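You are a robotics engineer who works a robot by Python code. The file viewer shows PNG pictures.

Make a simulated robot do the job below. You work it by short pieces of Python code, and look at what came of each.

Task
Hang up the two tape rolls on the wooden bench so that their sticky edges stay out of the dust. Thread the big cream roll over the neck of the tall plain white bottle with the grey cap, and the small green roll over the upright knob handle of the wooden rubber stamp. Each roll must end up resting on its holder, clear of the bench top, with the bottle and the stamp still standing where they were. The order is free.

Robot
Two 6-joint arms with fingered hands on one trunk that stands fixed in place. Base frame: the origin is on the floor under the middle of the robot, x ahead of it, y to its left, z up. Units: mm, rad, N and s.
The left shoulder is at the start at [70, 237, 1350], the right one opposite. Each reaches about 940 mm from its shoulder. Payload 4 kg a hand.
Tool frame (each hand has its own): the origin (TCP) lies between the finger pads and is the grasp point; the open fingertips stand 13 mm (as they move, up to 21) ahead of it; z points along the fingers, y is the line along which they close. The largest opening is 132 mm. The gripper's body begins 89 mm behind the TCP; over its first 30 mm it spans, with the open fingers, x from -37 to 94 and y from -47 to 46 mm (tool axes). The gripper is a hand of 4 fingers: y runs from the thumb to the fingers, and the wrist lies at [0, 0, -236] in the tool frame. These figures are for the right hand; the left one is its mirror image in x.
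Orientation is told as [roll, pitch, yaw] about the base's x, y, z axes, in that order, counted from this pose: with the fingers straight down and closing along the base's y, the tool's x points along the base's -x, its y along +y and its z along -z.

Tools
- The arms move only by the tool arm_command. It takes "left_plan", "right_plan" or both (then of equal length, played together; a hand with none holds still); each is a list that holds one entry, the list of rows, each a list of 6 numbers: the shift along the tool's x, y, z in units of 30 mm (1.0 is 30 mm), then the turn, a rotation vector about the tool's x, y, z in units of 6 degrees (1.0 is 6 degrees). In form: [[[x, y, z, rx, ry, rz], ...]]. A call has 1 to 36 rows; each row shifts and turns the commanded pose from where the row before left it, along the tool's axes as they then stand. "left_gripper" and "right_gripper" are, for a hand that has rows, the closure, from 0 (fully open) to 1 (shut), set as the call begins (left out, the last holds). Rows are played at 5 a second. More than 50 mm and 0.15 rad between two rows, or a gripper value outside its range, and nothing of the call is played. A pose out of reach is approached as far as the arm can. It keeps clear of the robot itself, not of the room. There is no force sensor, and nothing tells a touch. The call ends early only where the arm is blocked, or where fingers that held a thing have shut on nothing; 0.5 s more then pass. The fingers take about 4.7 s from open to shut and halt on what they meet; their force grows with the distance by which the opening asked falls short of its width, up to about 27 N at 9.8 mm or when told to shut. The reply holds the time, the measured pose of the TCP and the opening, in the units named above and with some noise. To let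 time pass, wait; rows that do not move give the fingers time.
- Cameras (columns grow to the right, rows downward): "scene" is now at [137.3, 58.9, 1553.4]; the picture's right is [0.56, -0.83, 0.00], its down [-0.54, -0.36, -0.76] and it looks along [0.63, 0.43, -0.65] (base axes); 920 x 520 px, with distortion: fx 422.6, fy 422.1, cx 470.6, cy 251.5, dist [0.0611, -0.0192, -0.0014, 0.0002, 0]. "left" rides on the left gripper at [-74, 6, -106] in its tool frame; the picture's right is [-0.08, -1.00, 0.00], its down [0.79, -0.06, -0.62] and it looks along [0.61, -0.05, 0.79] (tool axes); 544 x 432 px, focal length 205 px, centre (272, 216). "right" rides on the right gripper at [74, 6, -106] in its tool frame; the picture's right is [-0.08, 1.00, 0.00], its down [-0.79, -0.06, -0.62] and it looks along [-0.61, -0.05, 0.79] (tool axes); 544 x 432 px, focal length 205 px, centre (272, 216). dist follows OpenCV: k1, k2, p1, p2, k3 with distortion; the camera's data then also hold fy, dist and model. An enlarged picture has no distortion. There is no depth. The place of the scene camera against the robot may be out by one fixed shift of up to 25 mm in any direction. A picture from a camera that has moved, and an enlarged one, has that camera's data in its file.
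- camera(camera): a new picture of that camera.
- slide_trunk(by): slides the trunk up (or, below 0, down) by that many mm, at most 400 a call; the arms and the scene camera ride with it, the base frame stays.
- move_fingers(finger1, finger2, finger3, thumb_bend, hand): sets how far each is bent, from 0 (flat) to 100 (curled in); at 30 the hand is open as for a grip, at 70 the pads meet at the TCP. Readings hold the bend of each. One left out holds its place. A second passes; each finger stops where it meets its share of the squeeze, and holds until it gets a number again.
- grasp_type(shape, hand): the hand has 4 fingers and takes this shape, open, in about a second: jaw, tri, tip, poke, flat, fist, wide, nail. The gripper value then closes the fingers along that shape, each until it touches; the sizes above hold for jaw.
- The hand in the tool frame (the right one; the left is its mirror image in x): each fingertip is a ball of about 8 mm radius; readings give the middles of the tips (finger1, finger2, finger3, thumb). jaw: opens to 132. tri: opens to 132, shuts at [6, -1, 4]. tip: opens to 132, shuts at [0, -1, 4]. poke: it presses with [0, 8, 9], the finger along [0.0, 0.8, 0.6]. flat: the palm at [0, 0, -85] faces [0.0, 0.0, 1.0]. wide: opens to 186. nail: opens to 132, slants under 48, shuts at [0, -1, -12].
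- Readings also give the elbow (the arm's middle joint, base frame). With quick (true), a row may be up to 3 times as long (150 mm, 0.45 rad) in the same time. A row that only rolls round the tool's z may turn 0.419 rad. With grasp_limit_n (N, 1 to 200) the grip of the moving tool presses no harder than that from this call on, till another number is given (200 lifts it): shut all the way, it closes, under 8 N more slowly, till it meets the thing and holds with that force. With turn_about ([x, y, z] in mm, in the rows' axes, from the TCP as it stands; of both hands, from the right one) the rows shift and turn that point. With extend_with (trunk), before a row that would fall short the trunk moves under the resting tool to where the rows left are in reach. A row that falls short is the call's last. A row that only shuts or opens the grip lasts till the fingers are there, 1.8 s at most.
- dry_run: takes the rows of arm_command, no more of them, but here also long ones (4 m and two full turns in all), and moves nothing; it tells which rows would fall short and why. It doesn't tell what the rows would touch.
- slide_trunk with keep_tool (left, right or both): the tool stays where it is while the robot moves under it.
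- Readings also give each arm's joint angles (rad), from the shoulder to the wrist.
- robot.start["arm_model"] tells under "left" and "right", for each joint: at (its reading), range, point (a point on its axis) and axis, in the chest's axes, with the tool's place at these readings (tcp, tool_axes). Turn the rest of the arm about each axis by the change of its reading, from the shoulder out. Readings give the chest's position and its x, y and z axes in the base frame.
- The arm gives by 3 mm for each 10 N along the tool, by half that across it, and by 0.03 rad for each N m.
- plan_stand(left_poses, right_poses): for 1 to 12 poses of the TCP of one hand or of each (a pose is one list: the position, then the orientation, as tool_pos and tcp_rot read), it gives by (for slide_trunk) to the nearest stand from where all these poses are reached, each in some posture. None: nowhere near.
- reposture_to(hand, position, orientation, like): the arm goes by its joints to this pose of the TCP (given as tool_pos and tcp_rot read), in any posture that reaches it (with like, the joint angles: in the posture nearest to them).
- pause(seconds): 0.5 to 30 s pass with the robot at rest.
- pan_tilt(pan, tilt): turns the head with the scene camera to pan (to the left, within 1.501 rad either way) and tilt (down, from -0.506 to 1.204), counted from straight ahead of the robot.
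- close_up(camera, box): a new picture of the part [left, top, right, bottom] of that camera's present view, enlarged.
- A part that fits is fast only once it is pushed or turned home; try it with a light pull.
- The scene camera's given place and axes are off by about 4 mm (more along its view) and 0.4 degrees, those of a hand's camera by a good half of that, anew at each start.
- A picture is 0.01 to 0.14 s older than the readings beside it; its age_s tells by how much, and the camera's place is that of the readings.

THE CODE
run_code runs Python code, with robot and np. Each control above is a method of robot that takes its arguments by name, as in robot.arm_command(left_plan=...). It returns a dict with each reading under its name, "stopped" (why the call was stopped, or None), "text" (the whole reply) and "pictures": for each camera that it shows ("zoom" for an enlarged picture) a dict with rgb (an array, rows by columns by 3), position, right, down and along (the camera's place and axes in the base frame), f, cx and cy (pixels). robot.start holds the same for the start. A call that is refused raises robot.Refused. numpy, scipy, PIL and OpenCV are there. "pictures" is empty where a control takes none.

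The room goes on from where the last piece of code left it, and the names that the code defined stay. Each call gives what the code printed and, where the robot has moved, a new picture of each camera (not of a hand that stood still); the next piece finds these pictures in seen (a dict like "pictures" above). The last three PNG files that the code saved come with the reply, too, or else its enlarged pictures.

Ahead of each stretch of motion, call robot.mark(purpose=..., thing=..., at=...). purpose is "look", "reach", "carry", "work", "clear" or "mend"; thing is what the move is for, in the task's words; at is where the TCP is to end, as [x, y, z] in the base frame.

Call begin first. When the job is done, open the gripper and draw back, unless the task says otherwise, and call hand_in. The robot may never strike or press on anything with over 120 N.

Request:
begin()

```text
The code runs in /workdir/runs/start0.
t: 0.0
left_tool_pos: [279.0, 392.3, 1403.5]
left_tcp_rot: [0.0, 0.0, 0.002]
left_finger_gap: 131.8
left_shape: jaw
left_bend: [30.0, 30.0, 30.0, 30.0]
left_fingertips: [[-22.9, 74.4, 5.1], [-0.1, 74.1, 4.9], [23.4, 74.2, 4.9], [0.8, -76.0, 4.4]]
left_joint angles: [0.588, 2.251, 0.0, 2.145, -0.717, 1.754, -1.127]
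left_elbow: [-30.5, 514.6, 1554.4]
right_tool_pos: [665.8, 19.3, 1382.6]
right_tcp_rot: [0.0, 0.001, 0.001]
right_finger_gap: 131.7
right_shape: jaw
right_bend: [30.0, 30.0, 30.0, 30.0]
right_fingertips: [[23.0, 74.2, 5.0], [0.5, 74.4, 5.6], [-23.6, 74.5, 4.9], [0.0, -75.1, 4.2]]
right_joint angles: [1.95, -0.374, 0.0, 0.089, 0.15, -2.011, -1.157]
right_elbow: [369.2, -105.4, 1503.3]
trunk travel left (down, up): [-832.0, 108.0]
chest position: [0.3, 0.7, 1349.7]
chest axes: [[1.0, -0.0001, -0.0003], [0.0001, 1.0, -0.0002], [0.0003, 0.0002, 1.0]]
head pan, tilt: [0.593, 0.703]
at 0 s; pictures: scene, right, left
```

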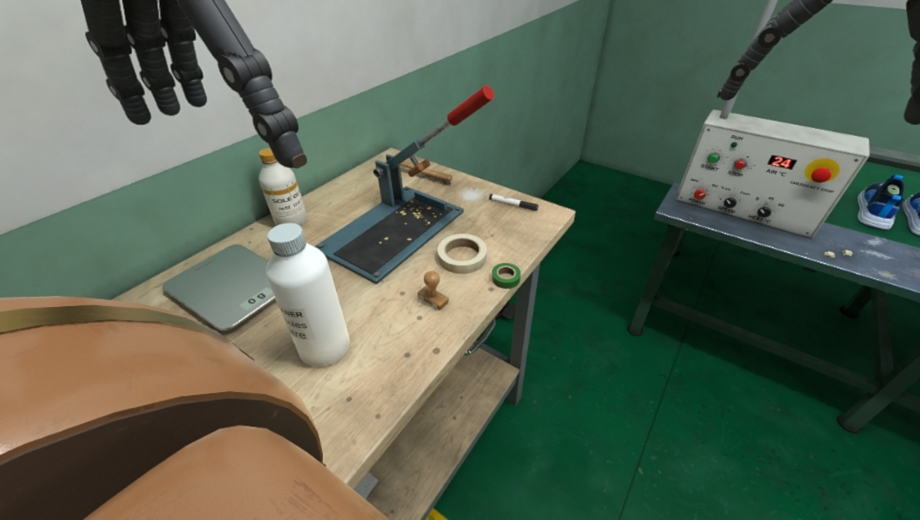

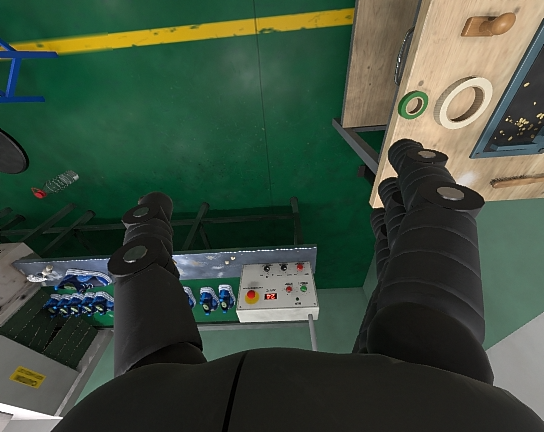

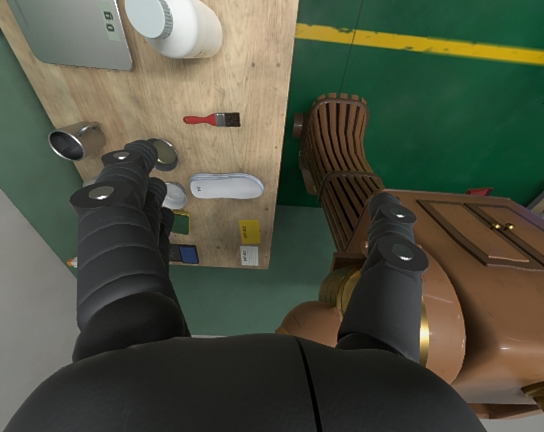

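```python
import json
s=robot.start
for k,v in s.items():
    if k not in('pictures','text'): print(k,v)
for k,p in s['pictures'].items():
    print(k,{a:(b if a!='rgb' else b.shape) for a,b in p.items()})
z=robot.close_up(camera='scene',box=[400,210,560,330])
print(z['text'])
print({a:(b if a!='rgb' else b.shape) for a,b in z['pictures']['zoom'].items()})
z2=robot.close_up(camera='scene',box=[220,200,400,380])
```

```text
stopped None
t 0.0
left_tool_pos [279.0, 392.3, 1403.5]
left_tcp_rot [0.0, 0.0, 0.002]
left_finger_gap 131.8
left_shape jaw
left_bend [30.0, 30.0, 30.0, 30.0]
left_fingertips [[-22.9, 74.4, 5.1], [-0.1, 74.1, 4.9], [23.4, 74.2, 4.9], [0.8, -76.0, 4.4]]
left_joint angles [0.588, 2.251, 0.0, 2.145, -0.717, 1.754, -1.127]
left_elbow [-30.5, 514.6, 1554.4]
right_tool_pos [665.8, 19.3, 1382.6]
right_tcp_rot [0.0, 0.001, 0.001]
right_finger_gap 131.7
right_shape jaw
right_bend [30.0, 30.0, 30.0, 30.0]
right_fingertips [[23.0, 74.2, 5.0], [0.5, 74.4, 5.6], [-23.6, 74.5, 4.9], [0.0, -75.1, 4.2]]
right_joint angles [1.95, -0.374, 0.0, 0.089, 0.15, -2.011, -1.157]
right_elbow [369.2, -105.4, 1503.3]
trunk travel left (down, up) [-832.0, 108.0]
chest position [0.3, 0.7, 1349.7]
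chest axes [[1.0, -0.0001, -0.0003], [0.0001, 1.0, -0.0002], [0.0003, 0.0002, 1.0]]
head pan, tilt [0.593, 0.703]
arm_model {'left': {'at': [0.58818, 2.25147, 0.0, 2.14449, -0.71768, 1.75318, -1.12766], 'range': [[-1.15192, 2.96706], [-0.40143, 2.56563], [0.0, 0.0], [0.03491, 2.51327], [-2.86234, 2.86234], [-2.00713, 2.00713], [-3.00197, 3.00197]], 'point': [[69.6, 163.6, 0.3], [69.6, 236.5, 0.3], [32.0, 320.1, 56.6], [-29.6, 515.0, 205.3], [72.4, 489.3, 248.4], [278.7, 391.3, 290.7], [278.8, 391.3, 235.7]], 'axis': [[0.0, -1.0, -0.0002], [0.8317, -0.0001, 0.5552], [0.0, 0.0, 0.0], [0.4315, 0.6294, -0.6463], [-0.8882, 0.4218, -0.1821], [0.4289, 0.9033, 0.0005], [-0.0008, -0.0001, 1.0]], 'slides': [False, False, False, False, False, False, False], 'tcp': [278.9, 391.4, 54.3], 'tool_axes': [[-1.0, 0.0001, -0.0008], [0.0001, 1.0, 0.0001], [0.0008, 0.0001, -1.0]]}, 'right': {'at': [1.94883, -0.37333, 0.0, 0.08936, 0.14923, -2.0101, -1.15733], 'range': [[-1.15192, 2.96706], [-0.40143, 2.56563], [0.0, 0.0], [0.03491, 2.51327], [-2.86234, 2.86234], [-2.00713, 2.00713], [-3.00197, 3.00197]], 'point': [[69.6, -164.0, 0.2], [69.6, -236.9, 0.2], [162.6, -197.7, 37.2], [368.2, -106.2, 152.6], [472.7, -65.5, 171.1], [665.2, 18.9, 269.9], [665.2, 18.9, 214.9]], 'axis': [[0.0, -1.0, -0.0002], [0.3693, 0.0001, -0.9293], [0.0, 0.0, 0.0], [0.339, -0.9311, 0.1346], [0.8288, 0.3632, 0.4256], [0.4014, -0.9159, 0.0], [0.0003, 0.0002, -1.0]], 'slides': [False, False, False, False, False, False, False], 'tcp': [665.3, 18.9, 33.6], 'tool_axes': [[-1.0, 0.0004, -0.0003], [0.0004, 1.0, 0.0002], [0.0003, 0.0002, -1.0]]}}
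scene {'position': array([ 137.3,   58.9, 1553.4]), 'right': array([ 0.5598, -0.8287,  0.    ]), 'down': array([-0.5364, -0.3623, -0.7622]), 'along': array([ 0.6316,  0.4267, -0.6474]), 'f': 422.6, 'cx': 470.6, 'cy': 251.5, 'fy': 422.1, 'dist': array([ 0.0611, -0.0192, -0.0014,  0.0002,  0.    ]), 'model': 'radial', 'age_s': 0.047, 'rgb': (520, 920, 3)}
right {'position': array([ 591.6,   24.4, 1487.6]), 'right': array([ 0.0793,  0.9969, -0.0013]), 'down': array([ 0.7846, -0.0617,  0.6168]), 'along': array([ 0.6149, -0.0499, -0.7871]), 'f': 205.1, 'cx': 272.0, 'cy': 216.0, 'age_s': 0.041, 'rgb': (432, 544, 3)}
left {'position': array([ 352.8,  396.8, 1509. ]), 'right': array([ 7.790e-02, -9.969e-01, -7.000e-04]), 'down': array([-0.7861, -0.0617,  0.615 ]), 'along': array([-0.6131, -0.0473, -0.7886]), 'f': 205.1, 'cx': 272.0, 'cy': 216.0, 'age_s': 0.051, 'rgb': (432, 544, 3)}
4.31 times; it has an f, cx and cy of its own
{'position': array([ 137.3,   58.9, 1553.4]), 'right': array([ 0.5598, -0.8287,  0.    ]), 'down': array([-0.5364, -0.3623, -0.7622]), 'along': array([ 0.6316,  0.4267, -0.6474]), 'f': 1821.9, 'cx': 419.6, 'cy': 178.9, 'age_s': 0.047, 'rgb': (518, 920, 3)}
at 0 s; pictures: 002_zoom.png, 003_zoom.png
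```

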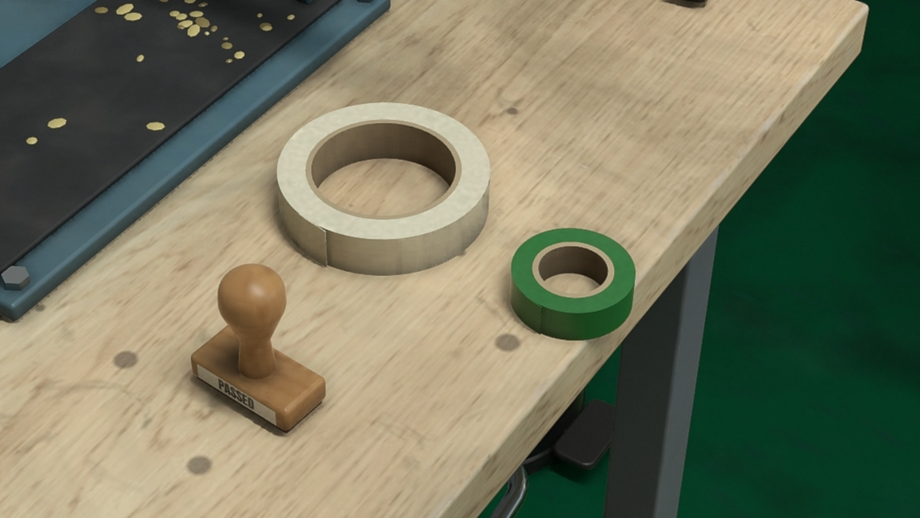

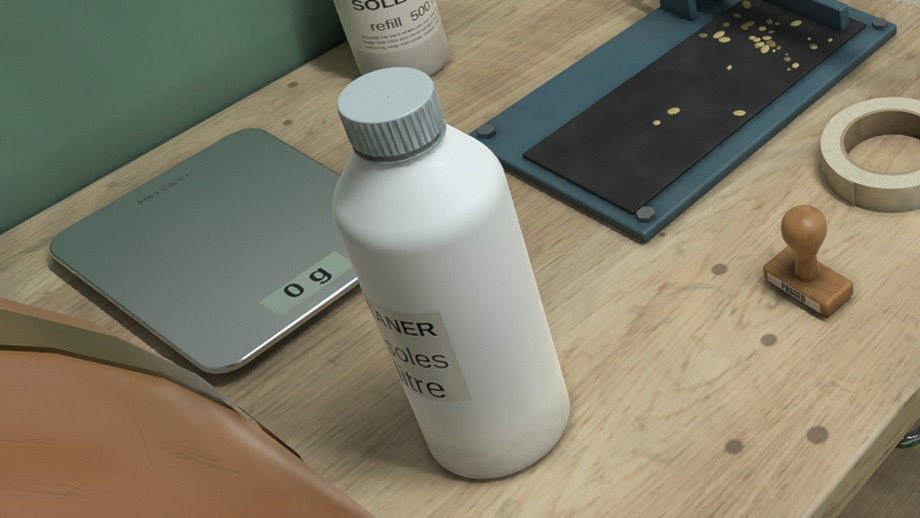

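```python
import cv2
from PIL import Image
P={}
P['s0']=s['pictures']['scene'];P['r0']=s['pictures']['right'];P['l0']=s['pictures']['left']
P['s1']=z['pictures']['zoom'];P['s2']=z2['pictures']['zoom']
def zoom(name,cam,box):
    r=robot.close_up(camera=cam,box=box); P[name]=r['pictures']['zoom']
    print(name,{a:(b if a!='rgb' else b.shape) for a,b in P[name].items()})
    return P[name]
zoom('r1','right',[384,0,544,140])
zoom('l1','left',[110,0,250,100])
```

```text
r1 {'position': array([ 591.6,   24.4, 1487.6]), 'right': array([ 0.0793,  0.9969, -0.0013]), 'down': array([ 0.7846, -0.0617,  0.6168]), 'along': array([ 0.6149, -0.0499, -0.7871]), 'f': 633.0, 'cx': -295.3, 'cy': 666.5, 'age_s': 0.041, 'rgb': (432, 544, 3)}
l1 {'position': array([ 352.8,  396.8, 1509. ]), 'right': array([ 7.790e-02, -9.969e-01, -7.000e-04]), 'down': array([-0.7861, -0.0617,  0.615 ]), 'along': array([-0.6131, -0.0473, -0.7886]), 'f': 797.1, 'cx': 629.5, 'cy': 839.3, 'age_s': 0.051, 'rgb': (432, 544, 3)}
at 0 s; pictures: 004_zoom.png, 005_zoom.png
```

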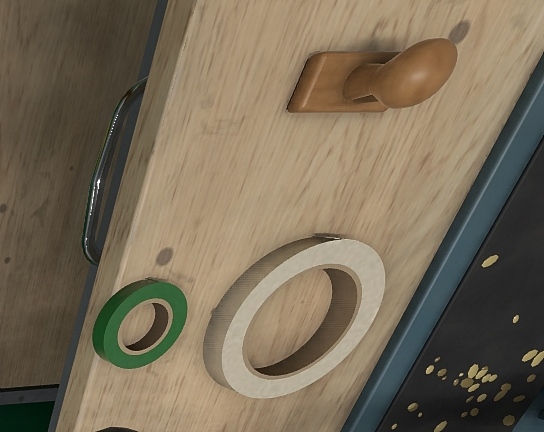

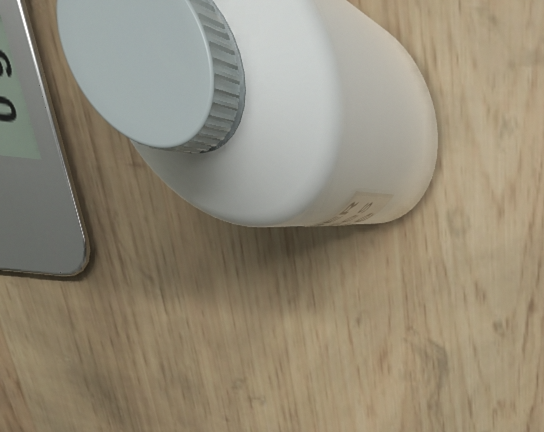

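```python
from scipy.optimize import least_squares
from scipy.spatial.transform import Rotation as Rot
def ray(p,u,v):
    if 'dist' in p:
        K=np.array([[p['f'],0,p['cx']],[0,p['fy'],p['cy']],[0,0,1]])
        x,y=cv2.undistortPoints(np.array([[[u,v]]],float),K,np.array(p['dist']))[0,0]
    else:
        x=(u-p['cx'])/p['f'];y=(v-p['cy'])/p['f']
    d=p['along']+x*p['right']+y*p['down']
    return np.array(p['position'],float),d/np.linalg.norm(d)
def proj(p,X):
    X=np.atleast_2d(X)-p['position']
    c=np.stack([X@p['right'],X@p['down'],X@p['along']],1)
    if 'dist' in p:
        K=np.array([[p['f'],0,p['cx']],[0,p['fy'],p['cy']],[0,0,1]])
        return cv2.projectPoints(c,np.zeros(3),np.zeros(3),K,np.array(p['dist']))[0][:,0]
    return c[:,:2]/c[:,2:]*p['f']+[p['cx'],p['cy']]
def tri(*obs):
    A=np.zeros((3,3));b=np.zeros(3);R=[]
    for p,u,v in obs:
        o,d=ray(P[p] if isinstance(p,str) else p,u,v);M=np.eye(3)-np.outer(d,d);A+=M;b+=M@o;R.append((o,M))
    X=np.linalg.solve(A,b)
    return X.round(1),[np.round(M@(X-o),1) for o,M in R]
def onz(p,u,v,z):
    o,d=ray(P[p] if isinstance(p,str) else p,u,v);return o+d*(z-o[2])/d[2]
for n,a,b in [('knot1',(507,342),(164,256)),('knot2',(125,359),(459,31)),('flake',(155,126),(490,261)),('green',(573,269),(146,324)),('cream',(383,169),(303,318)),('knob',(252,298),(415,73))]:
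    print(n,tri(('s1',*a),('r1',*b)))
zoom('l2','left',[60,0,160,80])
zoom('s3','scene',[90,40,330,180])
zoom('s4','scene',[690,0,920,130])
```

```text
knot1 (array([669.5, 365.2, 927.1]), [array([-0.4, -3. , -1.9]), array([0.4, 3. , 1.9])])
knot2 (array([560.6, 511.4, 922.9]), [array([-0.6, -3.3, -2.8]), array([0.6, 3.3, 2.8])])
flake (array([690.8, 601.6, 937.4]), [array([-0.7, -3.4, -3.6]), array([0.7, 3.4, 3.6])])
green (array([710.4, 354.1, 949.1]), [array([-0.4, -2.9, -1.8]), array([0.4, 2.9, 1.8])])
cream (array([714.9, 468.6, 953.7]), [array([-0.6, -3.4, -2.9]), array([0.6, 3.4, 2.9])])
knob (array([580.4, 445.7, 983.2]), [array([-0.6, -3.3, -2.7]), array([0.6, 3.3, 2.7])])
l2 {'position': array([ 352.8,  396.8, 1509. ]), 'right': array([ 7.790e-02, -9.969e-01, -7.000e-04]), 'down': array([-0.7861, -0.0617,  0.615 ]), 'along': array([-0.6131, -0.0473, -0.7886]), 'f': 1107.7, 'cx': 1146.8, 'cy': 1166.4, 'age_s': 0.051, 'rgb': (432, 544, 3)}
s3 {'position': array([ 137.3,   58.9, 1553.4]), 'right': array([ 0.5598, -0.8287,  0.    ]), 'down': array([-0.5364, -0.3623, -0.7622]), 'along': array([ 0.6316,  0.4267, -0.6474]), 'f': 1576.5, 'cx': 1402.2, 'cy': 773.4, 'age_s': 0.047, 'rgb': (518, 920, 3)}
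s4 {'position': array([ 137.3,   58.9, 1553.4]), 'right': array([ 0.5598, -0.8287,  0.    ]), 'down': array([-0.5364, -0.3623, -0.7622]), 'along': array([ 0.6316,  0.4267, -0.6474]), 'f': 1705.9, 'cx': -837.1, 'cy': 984.5, 'age_s': 0.047, 'rgb': (518, 920, 3)}
at 0 s; pictures: 006_zoom.png, 007_zoom.png, 008_zoom.png
```

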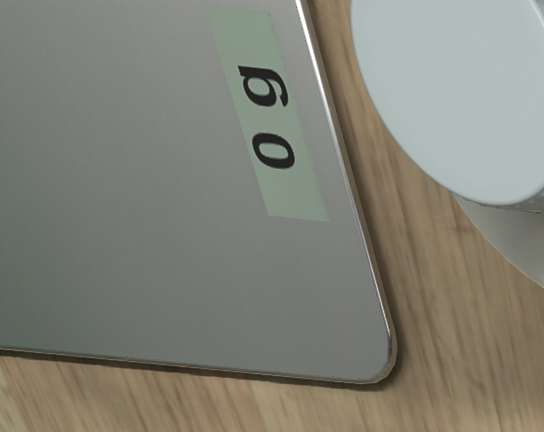

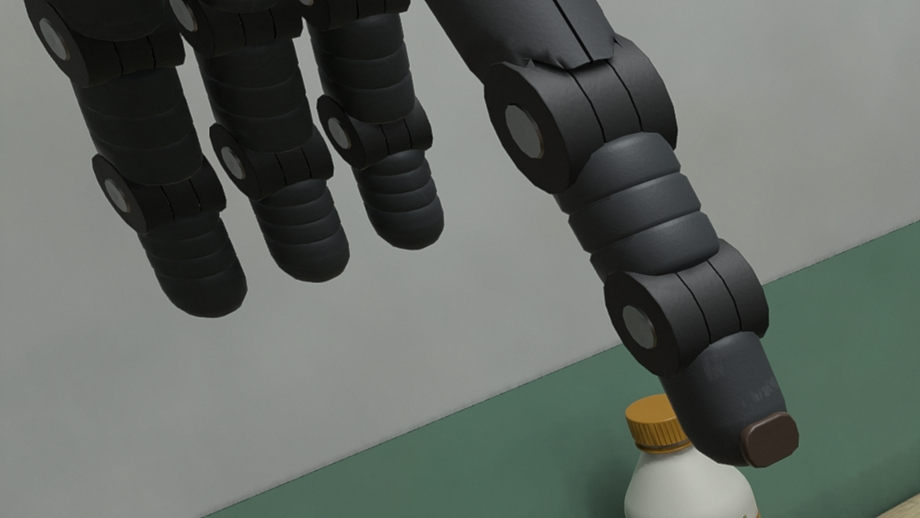

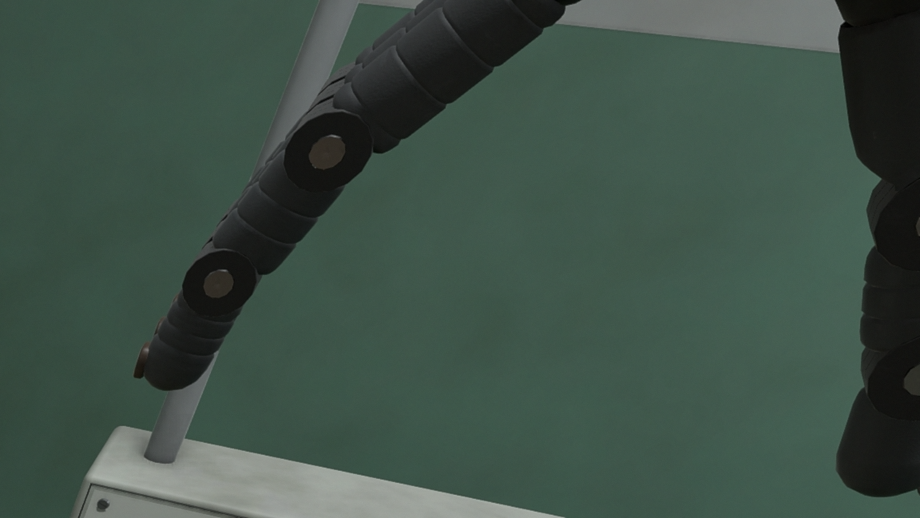

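```python
R0=np.diag([-1.,1,-1])
def Rof(rot): return Rot.from_euler('xyz',rot).as_matrix()@R0
def rotof(R): return Rot.from_matrix(R@R0.T).as_euler('xyz')
def tips(r,h): return np.array(r[h+'_tool_pos'])+np.array(r[h+'_fingertips'])@Rof(r[h+'_tcp_rot']).T
print(proj(P['s3'],tips(s,'left')));print(proj(P['s4'],tips(s,'right')))
print('0',tri(('s2',293,290),('l2',273,151)))
print('g',tri(('s2',320,275),('l2',264,86)))
print('c',tri(('s2',260,301),('l2',269,215)))
print('c',tri(('s2',277,316),('l2',330,221)))
T=list(tips(s,'left'))+[tips(s,'right')[0],tips(s,'right')[3]]
U=[('s3',208,280),('s3',315,248),('s3',412,218),('s3',737,418),('s4',174,362),('s4',878,460)]
for X,(p,u,v) in zip(T,U):
    o,d=ray(P[p],u,v);print(((np.eye(3)-np.outer(d,d))@(X-o)).round(1))
```

```text
[[377.20584328 282.27578595]
 [281.72542223 315.3613523 ]
 [174.44292954 352.79300328]
 [693.41407584 502.70478691]]
[[131.63782826 414.34608906]
 [146.60639356 389.41593081]
 [163.8781232  359.71017991]
 [837.73184541 519.31792257]]
0 (array([372.3, 730.3, 942. ]), [array([-0.2,  0.1,  0.1]), array([ 0.2, -0.1, -0.1])])
g (array([390.4, 725.2, 944.1]), [array([-0.3,  0.2,  0.1]), array([ 0.3, -0.2, -0.1])])
c (array([353.2, 738.5, 943.3]), [array([-0.3,  0.2,  0.1]), array([ 0.3, -0.2, -0.1])])
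c (array([352.4, 716.6, 942.8]), [array([ 0.6, -0.4, -0.2]), array([-0.6,  0.4,  0.2])])
[ 29.4 -12.2  -7.9]
[-12.6   0.7 -11.8]
[-52.3  16.8 -17.1]
[-13.2   1.1 -12.3]
[ -4.5   4.8 -13.3]
[ -3.8   0.9 -13.2]
at 0 s; pictures: none, as the robot has not moved
```

```python
U=[('s3',412,218),('s3',315,248),('s3',208,280),('s3',737,418),('s4',174,362),('s4',878,460)]
def corr(p,c):
    q=dict(p);R=Rot.from_rotvec(c[3:6]).as_matrix()
    q['position']=p['position']+c[:3]
    for k in('right','down','along'): q[k]=R@p[k]
    return q
feats={'knot1':[('s1',507,342),('r1',164,256)],'knot2':[('s1',125,359),('r1',459,31)],'flake':[('s1',155,126),('r1',490,261)],'green':[('s1',573,269),('r1',146,324)],'cream':[('s1',383,169),('r1',303,318)],'knob':[('s1',252,298),('r1',415,73)],
'0':[('s2',293,290),('l2',273,151)],'g':[('s2',320,275),('l2',264,86)],'c1':[('s2',260,301),('l2',269,215)],'c2':[('s2',277,316),('l2',330,221)]}
names=list(feats)
X0=np.concatenate([np.zeros(18)]+[tri(*feats[n])[0] for n in names])
def res(x):
    C={'s':x[:6],'r':x[6:12],'l':x[12:18]};r=[]
    r+=list(x[:3]/15)+list(x[3:6]/0.005)+list(x[6:9]/2)+list(x[9:12]/0.003)+list(x[12:15]/2)+list(x[15:18]/0.003)
    for X,(p,u,v) in zip(T,U):
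        o,d=ray(corr(P[p],C['s']),u,v);r+=list((np.eye(3)-np.outer(d,d))@(X-o)/1.2)
    for i,n in enumerate(names):
        X=x[18+3*i:21+3*i]
        for p,u,v in feats[n]:
            o,d=ray(corr(P[p],C[p[0]]),u,v);r+=list((np.eye(3)-np.outer(d,d))@(X-o)/0.7)
    return np.array(r)
sol=least_squares(res,X0,x_scale='jac');x=sol.x
sd=np.sqrt(np.diag(np.linalg.inv(sol.jac.T@sol.jac)))
np.set_printoptions(suppress=True,precision=4,linewidth=150)
print(sol.cost,x[:18].reshape(3,6),sd[:6])
for i,n in enumerate(names):print(n,x[18+3*i:21+3*i].round(1),sd[18+3*i:21+3*i].round(1))
CC={'s':x[:6],'r':x[6:12],'l':x[12:18]}
Q={k:corr(v,CC[k[0]]) for k,v in P.items()}
zoom('s5','scene',[410,255,470,315])
zoom('s6','scene',[480,250,535,300])
zoom('s7','scene',[245,210,345,300])
```

```text
5.402705001333507 [[-12.5846   4.8038 -12.7332  -0.003   -0.0034  -0.0019]
 [  0.0756   0.5591   0.2736   0.0007  -0.0002   0.0001]
 [ -1.6065   1.0924   0.5485   0.0018   0.0022   0.001 ]] [1.1511 1.9789 1.4731 0.0027 0.0031 0.0031]
knot1 [672.4 377.1 902.7] [3.5 2.6 5.1]
knot2 [559.1 524.8 902.1] [2.9 3.6 5.3]
flake [693.5 618.  916.1] [4.  4.7 5.7]
green [715.2 366.2 924.4] [3.8 2.5 5. ]
cream [719.2 483.3 930.8] [3.9 3.5 5.2]
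knob [579.5 458.5 962.7] [2.8 2.9 4.5]
0 [370.1 751.8 910.5] [2.4 6.9 7.6]
g [389.  746.8 912.3] [2.6 6.9 7.7]
c1 [350.1 760.1 912.2] [2.3 7.  7.6]
c2 [349.1 736.7 912.4] [2.2 6.6 7.4]
s5 {'position': array([ 137.3,   58.9, 1553.4]), 'right': array([ 0.5598, -0.8287,  0.    ]), 'down': array([-0.5364, -0.3623, -0.7622]), 'along': array([ 0.6316,  0.4267, -0.6474]), 'f': 3641.3, 'cx': 723.2, 'cy': -30.4, 'age_s': 0.047, 'rgb': (518, 920, 3)}
s6 {'position': array([ 137.3,   58.9, 1553.4]), 'right': array([ 0.5598, -0.8287,  0.    ]), 'down': array([-0.5364, -0.3623, -0.7622]), 'along': array([ 0.6316,  0.4267, -0.6474]), 'f': 4371.9, 'cx': 78.7, 'cy': 15.1, 'age_s': 0.047, 'rgb': (518, 920, 3)}
s7 {'position': array([ 137.3,   58.9, 1553.4]), 'right': array([ 0.5598, -0.8287,  0.    ]), 'down': array([-0.5364, -0.3623, -0.7622]), 'along': array([ 0.6316,  0.4267, -0.6474]), 'f': 2438.6, 'cx': 1461.4, 'cy': 238.2, 'age_s': 0.047, 'rgb': (518, 920, 3)}
at 0 s; pictures: 009_zoom.png, 010_zoom.png, 011_zoom.png
```

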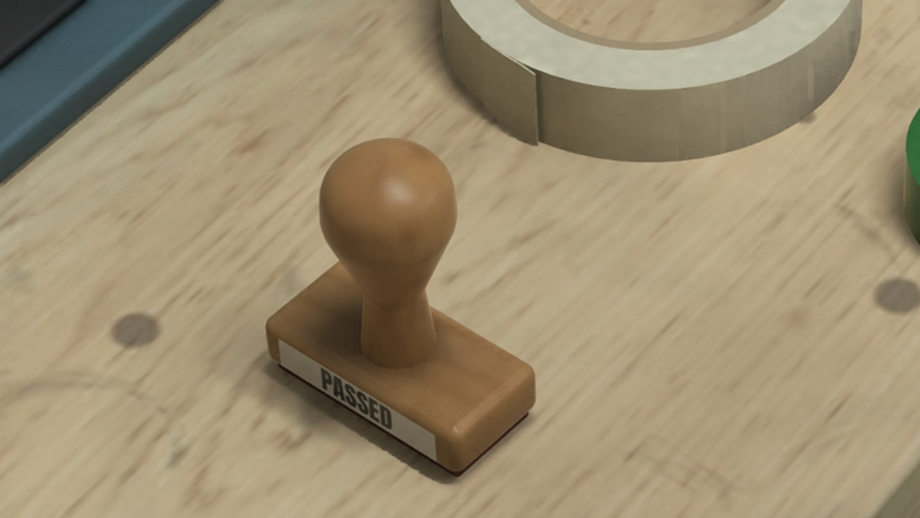

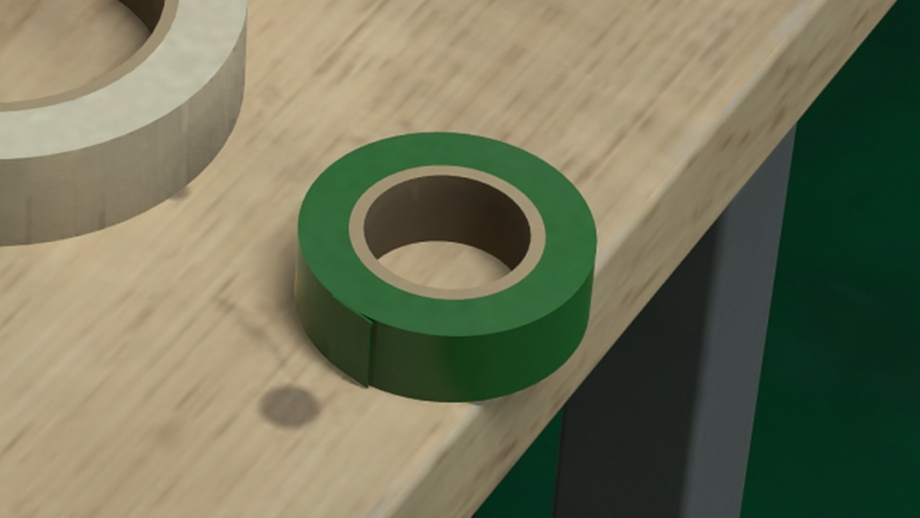

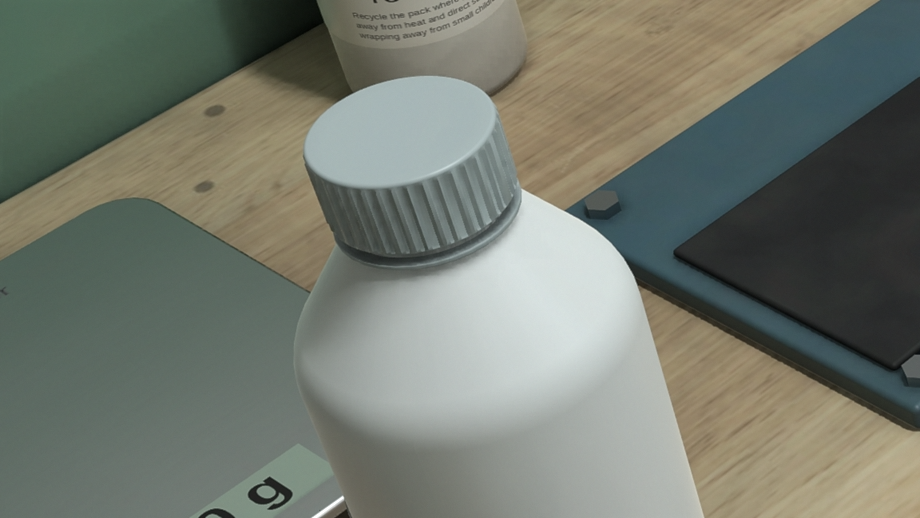

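```python
Q={k:corr(v,CC[k[0]]) for k,v in P.items()}
ZB=902.4
def circ(p,pts,z):
    A=np.array([onz(p,u,v,z)[:2] for u,v in pts])
    r=least_squares(lambda c:np.linalg.norm(A-c[:2],axis=1)-c[2],[*A.mean(0),20]);return r.x.round(1),np.abs(r.fun).max().round(2)
def cpts(c,r,z,n=90):
    a=np.linspace(0,2*np.pi,n);return np.stack([c[0]+r*np.cos(a),c[1]+r*np.sin(a),np.full(n,z)],1)
def overlay(p,curves,fn,scale=1):
    im=np.ascontiguousarray(p['rgb']).copy()
    if scale!=1: im=cv2.resize(im,None,fx=scale,fy=scale,interpolation=cv2.INTER_CUBIC)
    for c in curves:
        for u,v in proj(p,c):
            if abs(u)<5000 and abs(v)<5000: cv2.circle(im,(int(round(u*scale)),int(round(v*scale))),1,(255,0,0),-1)
    Image.fromarray(im).save(fn)
for zt in (920,921.5,923):
    print('green outer',zt,circ(Q['s6'],[(298,227),(447,132),(597,240),(450,336),(372,319)],zt),'inner',circ(Q['s6'],[(363,229),(445,175),(531,235),(447,289)],zt))
print('green bottom',onz(Q['s6'],445,402,ZB),onz(Q['s6'],369,387,ZB),onz(Q['s6'],372,319,921.5))
for zt in (926,928,930):
    print('cream outer',zt,circ(Q['s1'],[(277,170),(385,102),(490,168),(383,239),(326,229)],zt),'inner',circ(Q['s1'],[(311,170),(385,123),(456,168),(383,216)],zt))
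print('cream bottom',onz(Q['s1'],327,266,ZB),onz(Q['s1'],326,229,927))
# stamp
for zz in (918,920,922,924): print('neck base',zz,circ(Q['s5'],[(361,343),(398,368),(437,340),(372,360),(425,359)],zz))
for zz in (958,962,966): print('knob',onz(Q['s5'],388,206,zz))
print('knob dia',137/3641.3*np.linalg.norm(onz(Q['s5'],388,206,962)-Q['s5']['position']))
print('stamp corners',[onz(Q['s5'],u,v,ZB).round(1) for u,v in[(276,366),(458,478),(530,416)]])
# bottle
print('bottle base',circ(Q['s2'],[(430,452),(450,472),(482,479),(520,472),(552,448),(569,410)],ZB+3))
for zz in (1130,1140,1150,1160):
    print('cap',zz,circ(Q['s7'],[(304,148),(340,99),(420,76),(480,90),(497,115),(465,163),(375,188),(320,175)],zz),circ(Q['l1'],[(57,15),(75,85),(110,126),(165,149),(200,130),(214,80),(205,35)],zz))
```

```text
green outer 920 (array([719.4, 368.3,  31. ]), np.float64(0.09)) inner (array([719.4, 368.3,  17.4]), np.float64(0.04))
green outer 921.5 (array([717.9, 367.5,  30.9]), np.float64(0.09)) inner (array([718. , 367.6,  17.3]), np.float64(0.04))
green outer 923 (array([716.5, 366.8,  30.8]), np.float64(0.09)) inner (array([716.5, 366.9,  17.3]), np.float64(0.04))
green bottom [691.8366 351.5179 902.4   ] [686.7994 366.6126 902.4   ] [686.9352 367.0392 921.5   ]
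cream outer 926 (array([725.1, 487.2,  56. ]), np.float64(0.19)) inner (array([724.7, 486.9,  38.1]), np.float64(0.03))
cream outer 928 (array([723.1, 485.8,  55.8]), np.float64(0.18)) inner (array([722.8, 485.5,  37.9]), np.float64(0.03))
cream outer 930 (array([721.2, 484.4,  55.6]), np.float64(0.18)) inner (array([720.8, 484.2,  37.8]), np.float64(0.03))
cream bottom [667.2322 482.5131 902.4   ] [668.1185 482.9181 927.    ]
neck base 918 (array([580.7, 459.3,   8.9]), np.float64(0.13))
neck base 920 (array([579.3, 458.1,   8.9]), np.float64(0.13))
neck base 922 (array([577.8, 456.8,   8.9]), np.float64(0.13))
neck base 924 (array([576.3, 455.5,   8.8]), np.float64(0.13))
knob [583.6513 462.1774 958.    ]
knob [580.5008 459.4419 962.    ]
knob [577.3502 456.7064 966.    ]
knob dia 31.460537017525137
stamp corners [array([568.7, 488.4, 902.4]), array([564.7, 430.7, 902.4]), array([589.9, 428.4, 902.4])]
bottle base (array([376.1, 549.1,  43.4]), np.float64(0.72))
cap 1130 (array([402.3, 598.3,  25.2]), np.float64(0.87)) (array([381.5, 570.2,  25.2]), np.float64(0.59))
cap 1140 (array([395.5, 585.3,  24.6]), np.float64(0.85)) (array([380.7, 565.7,  24.5]), np.float64(0.57))
cap 1150 (array([388.8, 572.3,  24. ]), np.float64(0.83)) (array([379.9, 561.1,  23.8]), np.float64(0.56))
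cap 1160 (array([382. , 559.3,  23.4]), np.float64(0.81)) (array([379.1, 556.6,  23.2]), np.float64(0.54))
at 0 s; pictures: none, as the robot has not moved
```

```python
zoom('s8','scene',[300,70,580,290]);Q['s8']=corr(P['s8'],CC['s'])
for yaw in (0,0.4,-0.4,1.57,-1.2):
    try:
        r=robot.plan_stand(left_poses=[[722.5,485.3,922,0,0,yaw],[722.5,485.3,980,0,0,yaw],[718,367.5,925,0,0,yaw],[580,459,940,0,0,yaw],[379,555,1120,0,0,yaw],[379,555,1220,0,0,yaw]])
        print(yaw,r['text'])
    except robot.Refused as e: print(e)
```

```text
s8 {'position': array([ 137.3,   58.9, 1553.4]), 'right': array([ 0.5598, -0.8287,  0.    ]), 'down': array([-0.5364, -0.3623, -0.7622]), 'along': array([ 0.6316,  0.4267, -0.6474]), 'f': 1003.0, 'cx': 531.3, 'cy': 426.0, 'age_s': 0.047, 'rgb': (518, 920, 3)}
0 by: None
0.4 by: None
-0.4 by: None
1.57 by: None
-1.2 by: None
at 0 s; pictures: scene, 012_zoom.png
```

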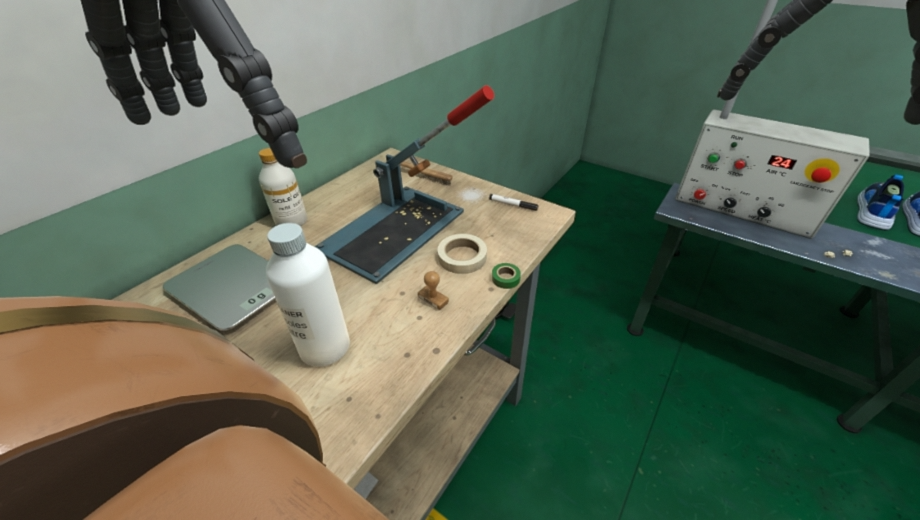

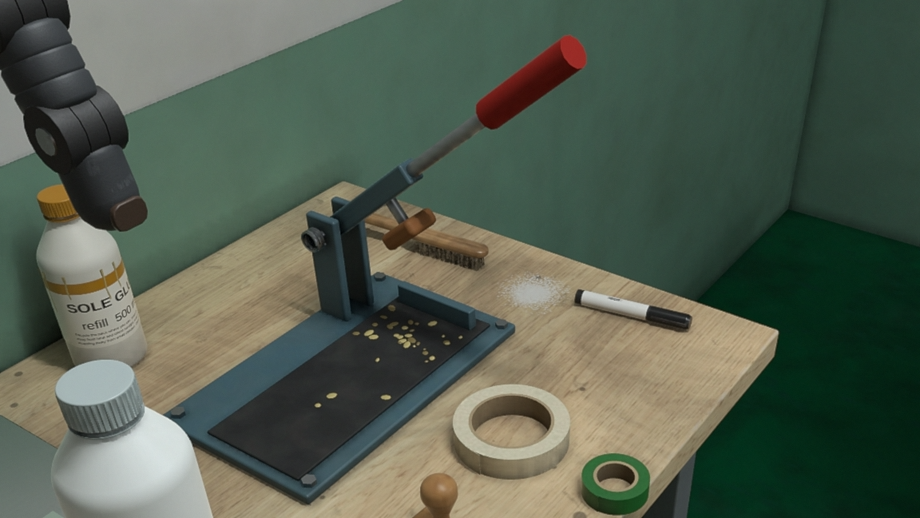

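```python
q=Q['s8']
c1=onz(q,310,494,914);c2=onz(q,515,324,914);c3=onz(q,380,272,914);c4=onz(q,165,415,914)
print('press base',c1,c2,c3,c4)
a=onz(q,346,321,914);b=onz(q,375,305,914);c=onz(q,321,310,914)
print('post',a,b,c)
n=(c2-c1);n/=np.linalg.norm(n);m=(a+b)/2
def onpl(p,u,v,m,n):
    o,d=ray(p,u,v);return o+d*((m-o)@n)/(d@n)
for uv in[(335,228),(410,172),(487,113),(573,52),(410,229)]:print(uv,onpl(q,*uv,m,n))
AM=s['arm_model']['left']
def fk(qj,chest_z):
    R=np.eye(3);t=np.zeros(3);pts=[]
    for i in range(7):
        ax=np.array(AM['axis'][i]);pt=np.array(AM['point'][i])
        pts.append(R@pt+t)
        if np.linalg.norm(ax)>0.5:
            Ri=Rot.from_rotvec(ax/np.linalg.norm(ax)*(qj[i]-AM['at'][i])).as_matrix()
            t=t+R@(pt-Ri@pt);R=R@Ri
    off=np.array([0.3,0.7,chest_z])
    return R@np.array(AM['tcp'])+t+off,R@np.array(AM['tool_axes']).T,np.array(pts)+off
rng=np.array(AM['range']);idx=[0,1,3,4,5,6]
def ik(p,R,cz,q0):
    def f(x):
        qq=np.zeros(7);qq[idx]=x;a,b,_=fk(qq,cz)
        return np.r_[a-p,300*Rot.from_matrix(b@R.T).as_rotvec()]
    x0=np.clip(np.array(q0)[idx],rng[idx,0]+1e-4,rng[idx,1]-1e-4)
    r=least_squares(f,x0,bounds=(rng[idx,0],rng[idx,1]));qq=np.zeros(7);qq[idx]=r.x
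    return qq,np.linalg.norm(r.fun)
pp=np.array(AM['point']);print(np.linalg.norm(pp[3]-pp[1]),np.linalg.norm(pp[5]-pp[3]))
for e in (0.035,0.1,0.2,0.3,0.5,0.7):
    qq=np.array(AM['at']);qq[3]=e;w=fk(qq,1350)[2];print(e,np.linalg.norm(w[5]-w[1]))
for cz in (1350,1300,1250,1200,1150):
    for nme,p in [('cream',[722.5,485.3,922]),('green',[718,367.5,925]),('stamp',[580,459,940]),('bot',[379,555,1120]),('bothi',[379,555,1220])]:
        qq,e=ik(np.array(p),Rof([0,0,0]),cz,AM['at']);print(cz,nme,qq.round(2),round(e,1),fk(qq,cz)[2][3].round())
```

```text
press base [550.654  585.2618 914.    ] [873.551  585.7075 914.    ] [872.5249 778.4031 914.    ] [552.4279 779.2788 914.    ]
post [773.4785 742.7186 914.    ] [815.6924 737.2263 914.    ] [774.035  780.3898 914.    ]
(335, 228) [ 794.5551  761.964  1013.2414]
(410, 172) [ 794.7081  651.1418 1107.8175]
(487, 113) [ 794.8359  558.556  1188.1506]
(573, 52) [ 794.9527  473.8942 1257.726 ]
(410, 229) [ 794.6999  657.0856 1045.0419]
359.7608789182059 342.9923322758105
0.035 700.9508061250754
0.1 702.2148408786805
0.2 702.7119208013387
0.3 701.453587778571
0.5 693.6876726556136
0.7 678.9948277961138
1350 cream [ 1.01  0.39  0.    0.49 -2.86  1.49 -1.92] 33.6 [ 367.  374. 1201.]
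1350 green [ 0.88  0.26  0.    0.79 -2.86  1.65 -1.74] 37.8 [ 357.  330. 1154.]
1350 stamp [ 0.51  0.5   0.    1.36 -2.68  1.9  -1.68] 0.0 [ 251.  410. 1092.]
1350 bot [ 0.01  1.57  0.    1.81 -1.56  1.68 -1.33] 48.9 [ 101.  596. 1351.]
1350 bothi [ 0.31  1.57  0.    1.8  -1.49  1.95 -1.33] 36.0 [ 100.  596. 1360.]
1300 cream [ 1.03  0.41  0.    0.61 -2.86  1.62 -1.9 ] 30.7 [ 368.  379. 1156.]
1300 green [-1.04  2.57  0.    1.4  -0.04  0.52 -2.06] 145.2 [ 345.  432. 1425.]
1300 stamp [ 0.56  0.53  0.    1.43 -2.65  2.01 -1.65] 1.0 [ 261.  419. 1056.]
1300 bot [ 0.16  1.57  0.    1.81 -1.52  1.82 -1.33] 45.4 [ 101.  596. 1306.]
1300 bothi [ 0.42  1.61  0.    1.79 -1.43  2.01 -1.33] 21.1 [  92.  595. 1327.]
1250 cream [-1.14  2.57  0.    1.04 -0.1   0.81 -2.05] 89.2 [ 356.  432. 1348.]
1250 green [-0.95  2.57  0.    1.43 -0.13  0.58 -1.97] 138.7 [ 333.  432. 1400.]
1250 stamp [-0.9   2.57  0.    1.49 -0.51  0.73 -1.65] 6.9 [ 325.  432. 1412.]
1250 bot [ 0.31  1.57  0.    1.8  -1.49  1.95 -1.33] 36.0 [ 100.  596. 1260.]
1250 bothi [ 0.47  1.71  0.    1.77 -1.34  2.01 -1.35] 2.7 [  76.  592. 1308.]
1200 cream [-1.05  2.57  0.    1.06 -0.16  0.88 -2.  ] 85.3 [ 346.  432. 1323.]
1200 green [-0.86  2.57  0.    1.44 -0.2   0.65 -1.9 ] 134.9 [ 318.  432. 1372.]
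1200 stamp [-0.8   2.57  0.    1.5  -0.53  0.82 -1.63] 4.0 [ 307.  432. 1387.]
1200 bot [ 0.42  1.61  0.    1.79 -1.43  2.01 -1.33] 21.1 [  92.  595. 1227.]
1200 bothi [ 0.32  2.    0.    1.69 -1.11  1.84 -1.46] 0.0 [  52.  563. 1352.]
1150 cream [-0.97  2.57  0.    1.06 -0.21  0.95 -1.96] 84.1 [ 335.  432. 1295.]
1150 green [-0.78  2.57  0.    1.44 -0.24  0.72 -1.85] 133.7 [ 303.  432. 1343.]
1150 stamp [-0.7   2.57  0.    1.5  -0.54  0.92 -1.62] 4.1 [ 288.  432. 1360.]
1150 bot [ 0.47  1.71  0.    1.77 -1.34  2.01 -1.35] 2.7 [  76.  592. 1208.]
1150 bothi [ 0.24  2.18  0.    1.57 -0.96  1.81 -1.57] 0.0 [  51.  530. 1358.]
at 0 s; pictures: none, as the robot has not moved
```

```python
def Rl(yaw,lean):  # fingers point out along heading yaw by lean (deg); camera on the upper side
    return Rot.from_euler('z',yaw,degrees=True).as_matrix()@Rot.from_euler('y',-lean,degrees=True).as_matrix()@R0
print(Rl(0,15)[:,2])
qf=np.array([0.6,0.6,0,1.2,0.5,-1.7,1.3])
for cz in (1350,1400,1450):
  for nme,p,yaw,lean in [('green',[718,367.5,925],0,0),('green',[718,367.5,925],10,5),('greenhi',[700,367.5,1030],10,0),('stamp',[580,459,940],10,0),('stamphi',[580,459,1020],10,0),('stamphi',[580,459,1020],10,5),('cream',[722.5,485.3,925],20,15),('cream',[722.5,485.3,925],20,10)]:
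    qq,e=ik(np.array(p),Rl(yaw,lean),cz,qf);print(cz,nme,yaw,lean,qq.round(2),round(e,1),fk(qq,cz)[2][3].round())
qb=np.array([0.1,1.2,0,1.8,1.2,-1.8,0.3])
for cz in (1350,1400,1450):
  for zz in (1125,1205):
    for lean in (12,16,20):
      out=[]
      for yaw in (60,80,100,120):
        qq,e=ik(np.array([379,555,zz]),Rl(yaw,lean),cz,qb);out.append((yaw,round(float(e),1),round(float(qq[1]),2),round(float(qq[5]),2)))
      print(cz,zz,lean,out)
```

```text
[ 0.2588  0.     -0.9659]
1350 green 0 0 [ 0.99  0.2   0.    0.59  0.11 -1.6   1.41] 0.0 [ 381.  308. 1184.]
1350 green 10 5 [ 0.87  0.21  0.    0.81  0.13 -1.61  1.6 ] 0.0 [ 359.  311. 1149.]
1350 greenhi 10 0 [ 0.96  0.23  0.    0.97  0.14 -1.93  1.61] 0.0 [ 373.  318. 1175.]
1350 stamp 10 0 [ 0.51  0.5   0.    1.36  0.46 -1.9   1.64] 0.0 [ 251.  410. 1092.]
1350 stamphi 10 0 [ 0.57  0.57  0.    1.47  0.56 -2.01  1.69] 17.6 [ 259.  431. 1113.]
1350 stamphi 10 5 [ 0.54  0.58  0.    1.55  0.56 -2.    1.72] 0.0 [ 250.  434. 1109.]
1350 cream 20 15 [ 0.82  0.38  0.    0.82  0.23 -1.42  1.66] 0.0 [ 335.  370. 1147.]
1350 cream 20 10 [ 0.94  0.37  0.    0.63  0.2  -1.43  1.63] 0.0 [ 358.  366. 1178.]
1400 green 0 0 [ 1.13  0.19  0.    0.18  0.08 -1.31  1.38] 0.2 [ 402.  304. 1278.]
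1400 green 10 5 [ 0.89  0.2   0.    0.64  0.12 -1.45  1.59] 0.0 [ 362.  307. 1202.]
1400 greenhi 10 0 [ 0.91  0.22  0.    0.9   0.14 -1.82  1.6 ] 0.0 [ 366.  316. 1211.]
1400 stamp 10 0 [ 0.48  0.47  0.    1.28  0.43 -1.78  1.61] 0.0 [ 245.  400. 1132.]
1400 stamphi 10 0 [ 0.54  0.52  0.    1.41  0.48 -1.97  1.66] 0.0 [ 257.  416. 1150.]
1400 stamphi 10 5 [ 0.47  0.55  0.    1.5   0.52 -1.9   1.7 ] 0.0 [ 237.  426. 1143.]
1400 cream 20 15 [ 0.84  0.36  0.    0.65  0.22 -1.26  1.64] 0.0 [ 341.  363. 1200.]
1400 cream 20 10 [ 1.02  0.35  0.    0.34  0.18 -1.21  1.59] 0.0 [ 374.  359. 1250.]
1450 green 0 0 [ 1.06  0.18  0.    0.18  0.09 -1.22  1.38] 15.2 [ 393.  302. 1305.]
1450 green 10 5 [ 1.05  0.18  0.    0.18  0.1  -1.15  1.56] 0.3 [ 391.  302. 1302.]
1450 greenhi 10 0 [ 0.89  0.21  0.    0.8   0.13 -1.7   1.6 ] 0.0 [ 362.  313. 1254.]
1450 stamp 10 0 [ 0.47  0.44  0.    1.16  0.39 -1.66  1.57] 0.0 [ 244.  389. 1175.]
1450 stamphi 10 0 [ 0.5   0.49  0.    1.33  0.45 -1.86  1.63] 0.0 [ 248.  406. 1188.]
1450 stamphi 10 5 [ 0.43  0.52  0.    1.43  0.48 -1.79  1.67] 0.0 [ 228.  415. 1180.]
1450 cream 20 15 [ 1.02  0.33  0.    0.18  0.18 -0.96  1.57] 0.1 [ 375.  353. 1298.]
1450 cream 20 10 [ 1.03  0.33  0.    0.18  0.18 -1.04  1.57] 13.9 [ 376.  354. 1302.]
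1350 1125 12 [(60, 60.1, 1.56, -1.7), (80, 80.4, 1.28, -2.01), (100, 33.9, 1.57, -1.76), (120, 23.1, 1.57, -1.79)]
1350 1125 16 [(60, 63.8, 1.51, -1.74), (80, 84.1, 1.26, -2.01), (100, 27.9, 1.57, -1.79), (120, 14.0, 1.57, -1.82)]
1350 1125 20 [(60, 67.9, 1.44, -1.81), (80, 87.3, 1.25, -2.01), (100, 21.5, 1.57, -1.81), (120, 4.8, 1.57, -1.85)]
1350 1205 12 [(60, 51.2, 1.57, -1.89), (80, 73.5, 1.47, -2.01), (100, 25.9, 1.57, -1.96), (120, 15.2, 1.57, -1.99)]
1350 1205 16 [(60, 54.2, 1.56, -1.9), (80, 78.3, 1.46, -2.01), (100, 20.7, 1.57, -1.98), (120, 6.9, 1.58, -2.01)]
1350 1205 20 [(60, 57.6, 1.52, -1.94), (80, 82.9, 1.46, -2.01), (100, 15.3, 1.57, -2.0), (120, 0.0, 1.7, -1.92)]
1400 1125 12 [(60, 58.3, 1.54, -1.57), (80, 80.6, 1.18, -1.97), (100, 31.5, 1.57, -1.62), (120, 20.8, 1.57, -1.65)]
1400 1125 16 [(60, 62.7, 1.47, -1.63), (80, 82.8, 1.13, -2.01), (100, 25.1, 1.57, -1.65), (120, 11.4, 1.57, -1.69)]
1400 1125 20 [(60, 67.1, 1.39, -1.72), (80, 84.3, 1.11, -2.01), (100, 18.2, 1.57, -1.68), (120, 1.7, 1.57, -1.72)]
1400 1205 12 [(60, 58.4, 1.57, -1.77), (80, 78.9, 1.35, -2.01), (100, 32.6, 1.57, -1.84), (120, 21.8, 1.57, -1.87)]
1400 1205 16 [(60, 61.9, 1.53, -1.8), (80, 83.1, 1.34, -2.01), (100, 26.9, 1.57, -1.86), (120, 13.0, 1.57, -1.9)]
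1400 1205 20 [(60, 65.7, 1.47, -1.86), (80, 87.0, 1.33, -2.01), (100, 20.9, 1.57, -1.89), (120, 4.0, 1.57, -1.93)]
1450 1125 12 [(60, 51.1, 1.5, -1.44), (80, 76.7, 1.15, -1.85), (100, 23.6, 1.57, -1.47), (120, 13.1, 1.57, -1.51)]
1450 1125 16 [(60, 56.2, 1.42, -1.52), (80, 79.1, 1.04, -1.96), (100, 16.9, 1.57, -1.5), (120, 3.5, 1.57, -1.54)]
1450 1125 20 [(60, 60.9, 1.33, -1.61), (80, 78.5, 0.97, -2.01), (100, 9.7, 1.57, -1.54), (120, 0.0, 1.83, -1.34)]
1450 1205 12 [(60, 60.0, 1.55, -1.65), (80, 80.8, 1.23, -2.01), (100, 33.6, 1.57, -1.71), (120, 22.8, 1.57, -1.74)]
1450 1205 16 [(60, 64.0, 1.5, -1.7), (80, 84.0, 1.21, -2.01), (100, 27.5, 1.57, -1.73), (120, 13.6, 1.57, -1.77)]
1450 1205 20 [(60, 68.2, 1.42, -1.77), (80, 86.6, 1.19, -2.01), (100, 20.9, 1.57, -1.76), (120, 4.2, 1.57, -1.8)]
at 0 s; pictures: none, as the robot has not moved
```

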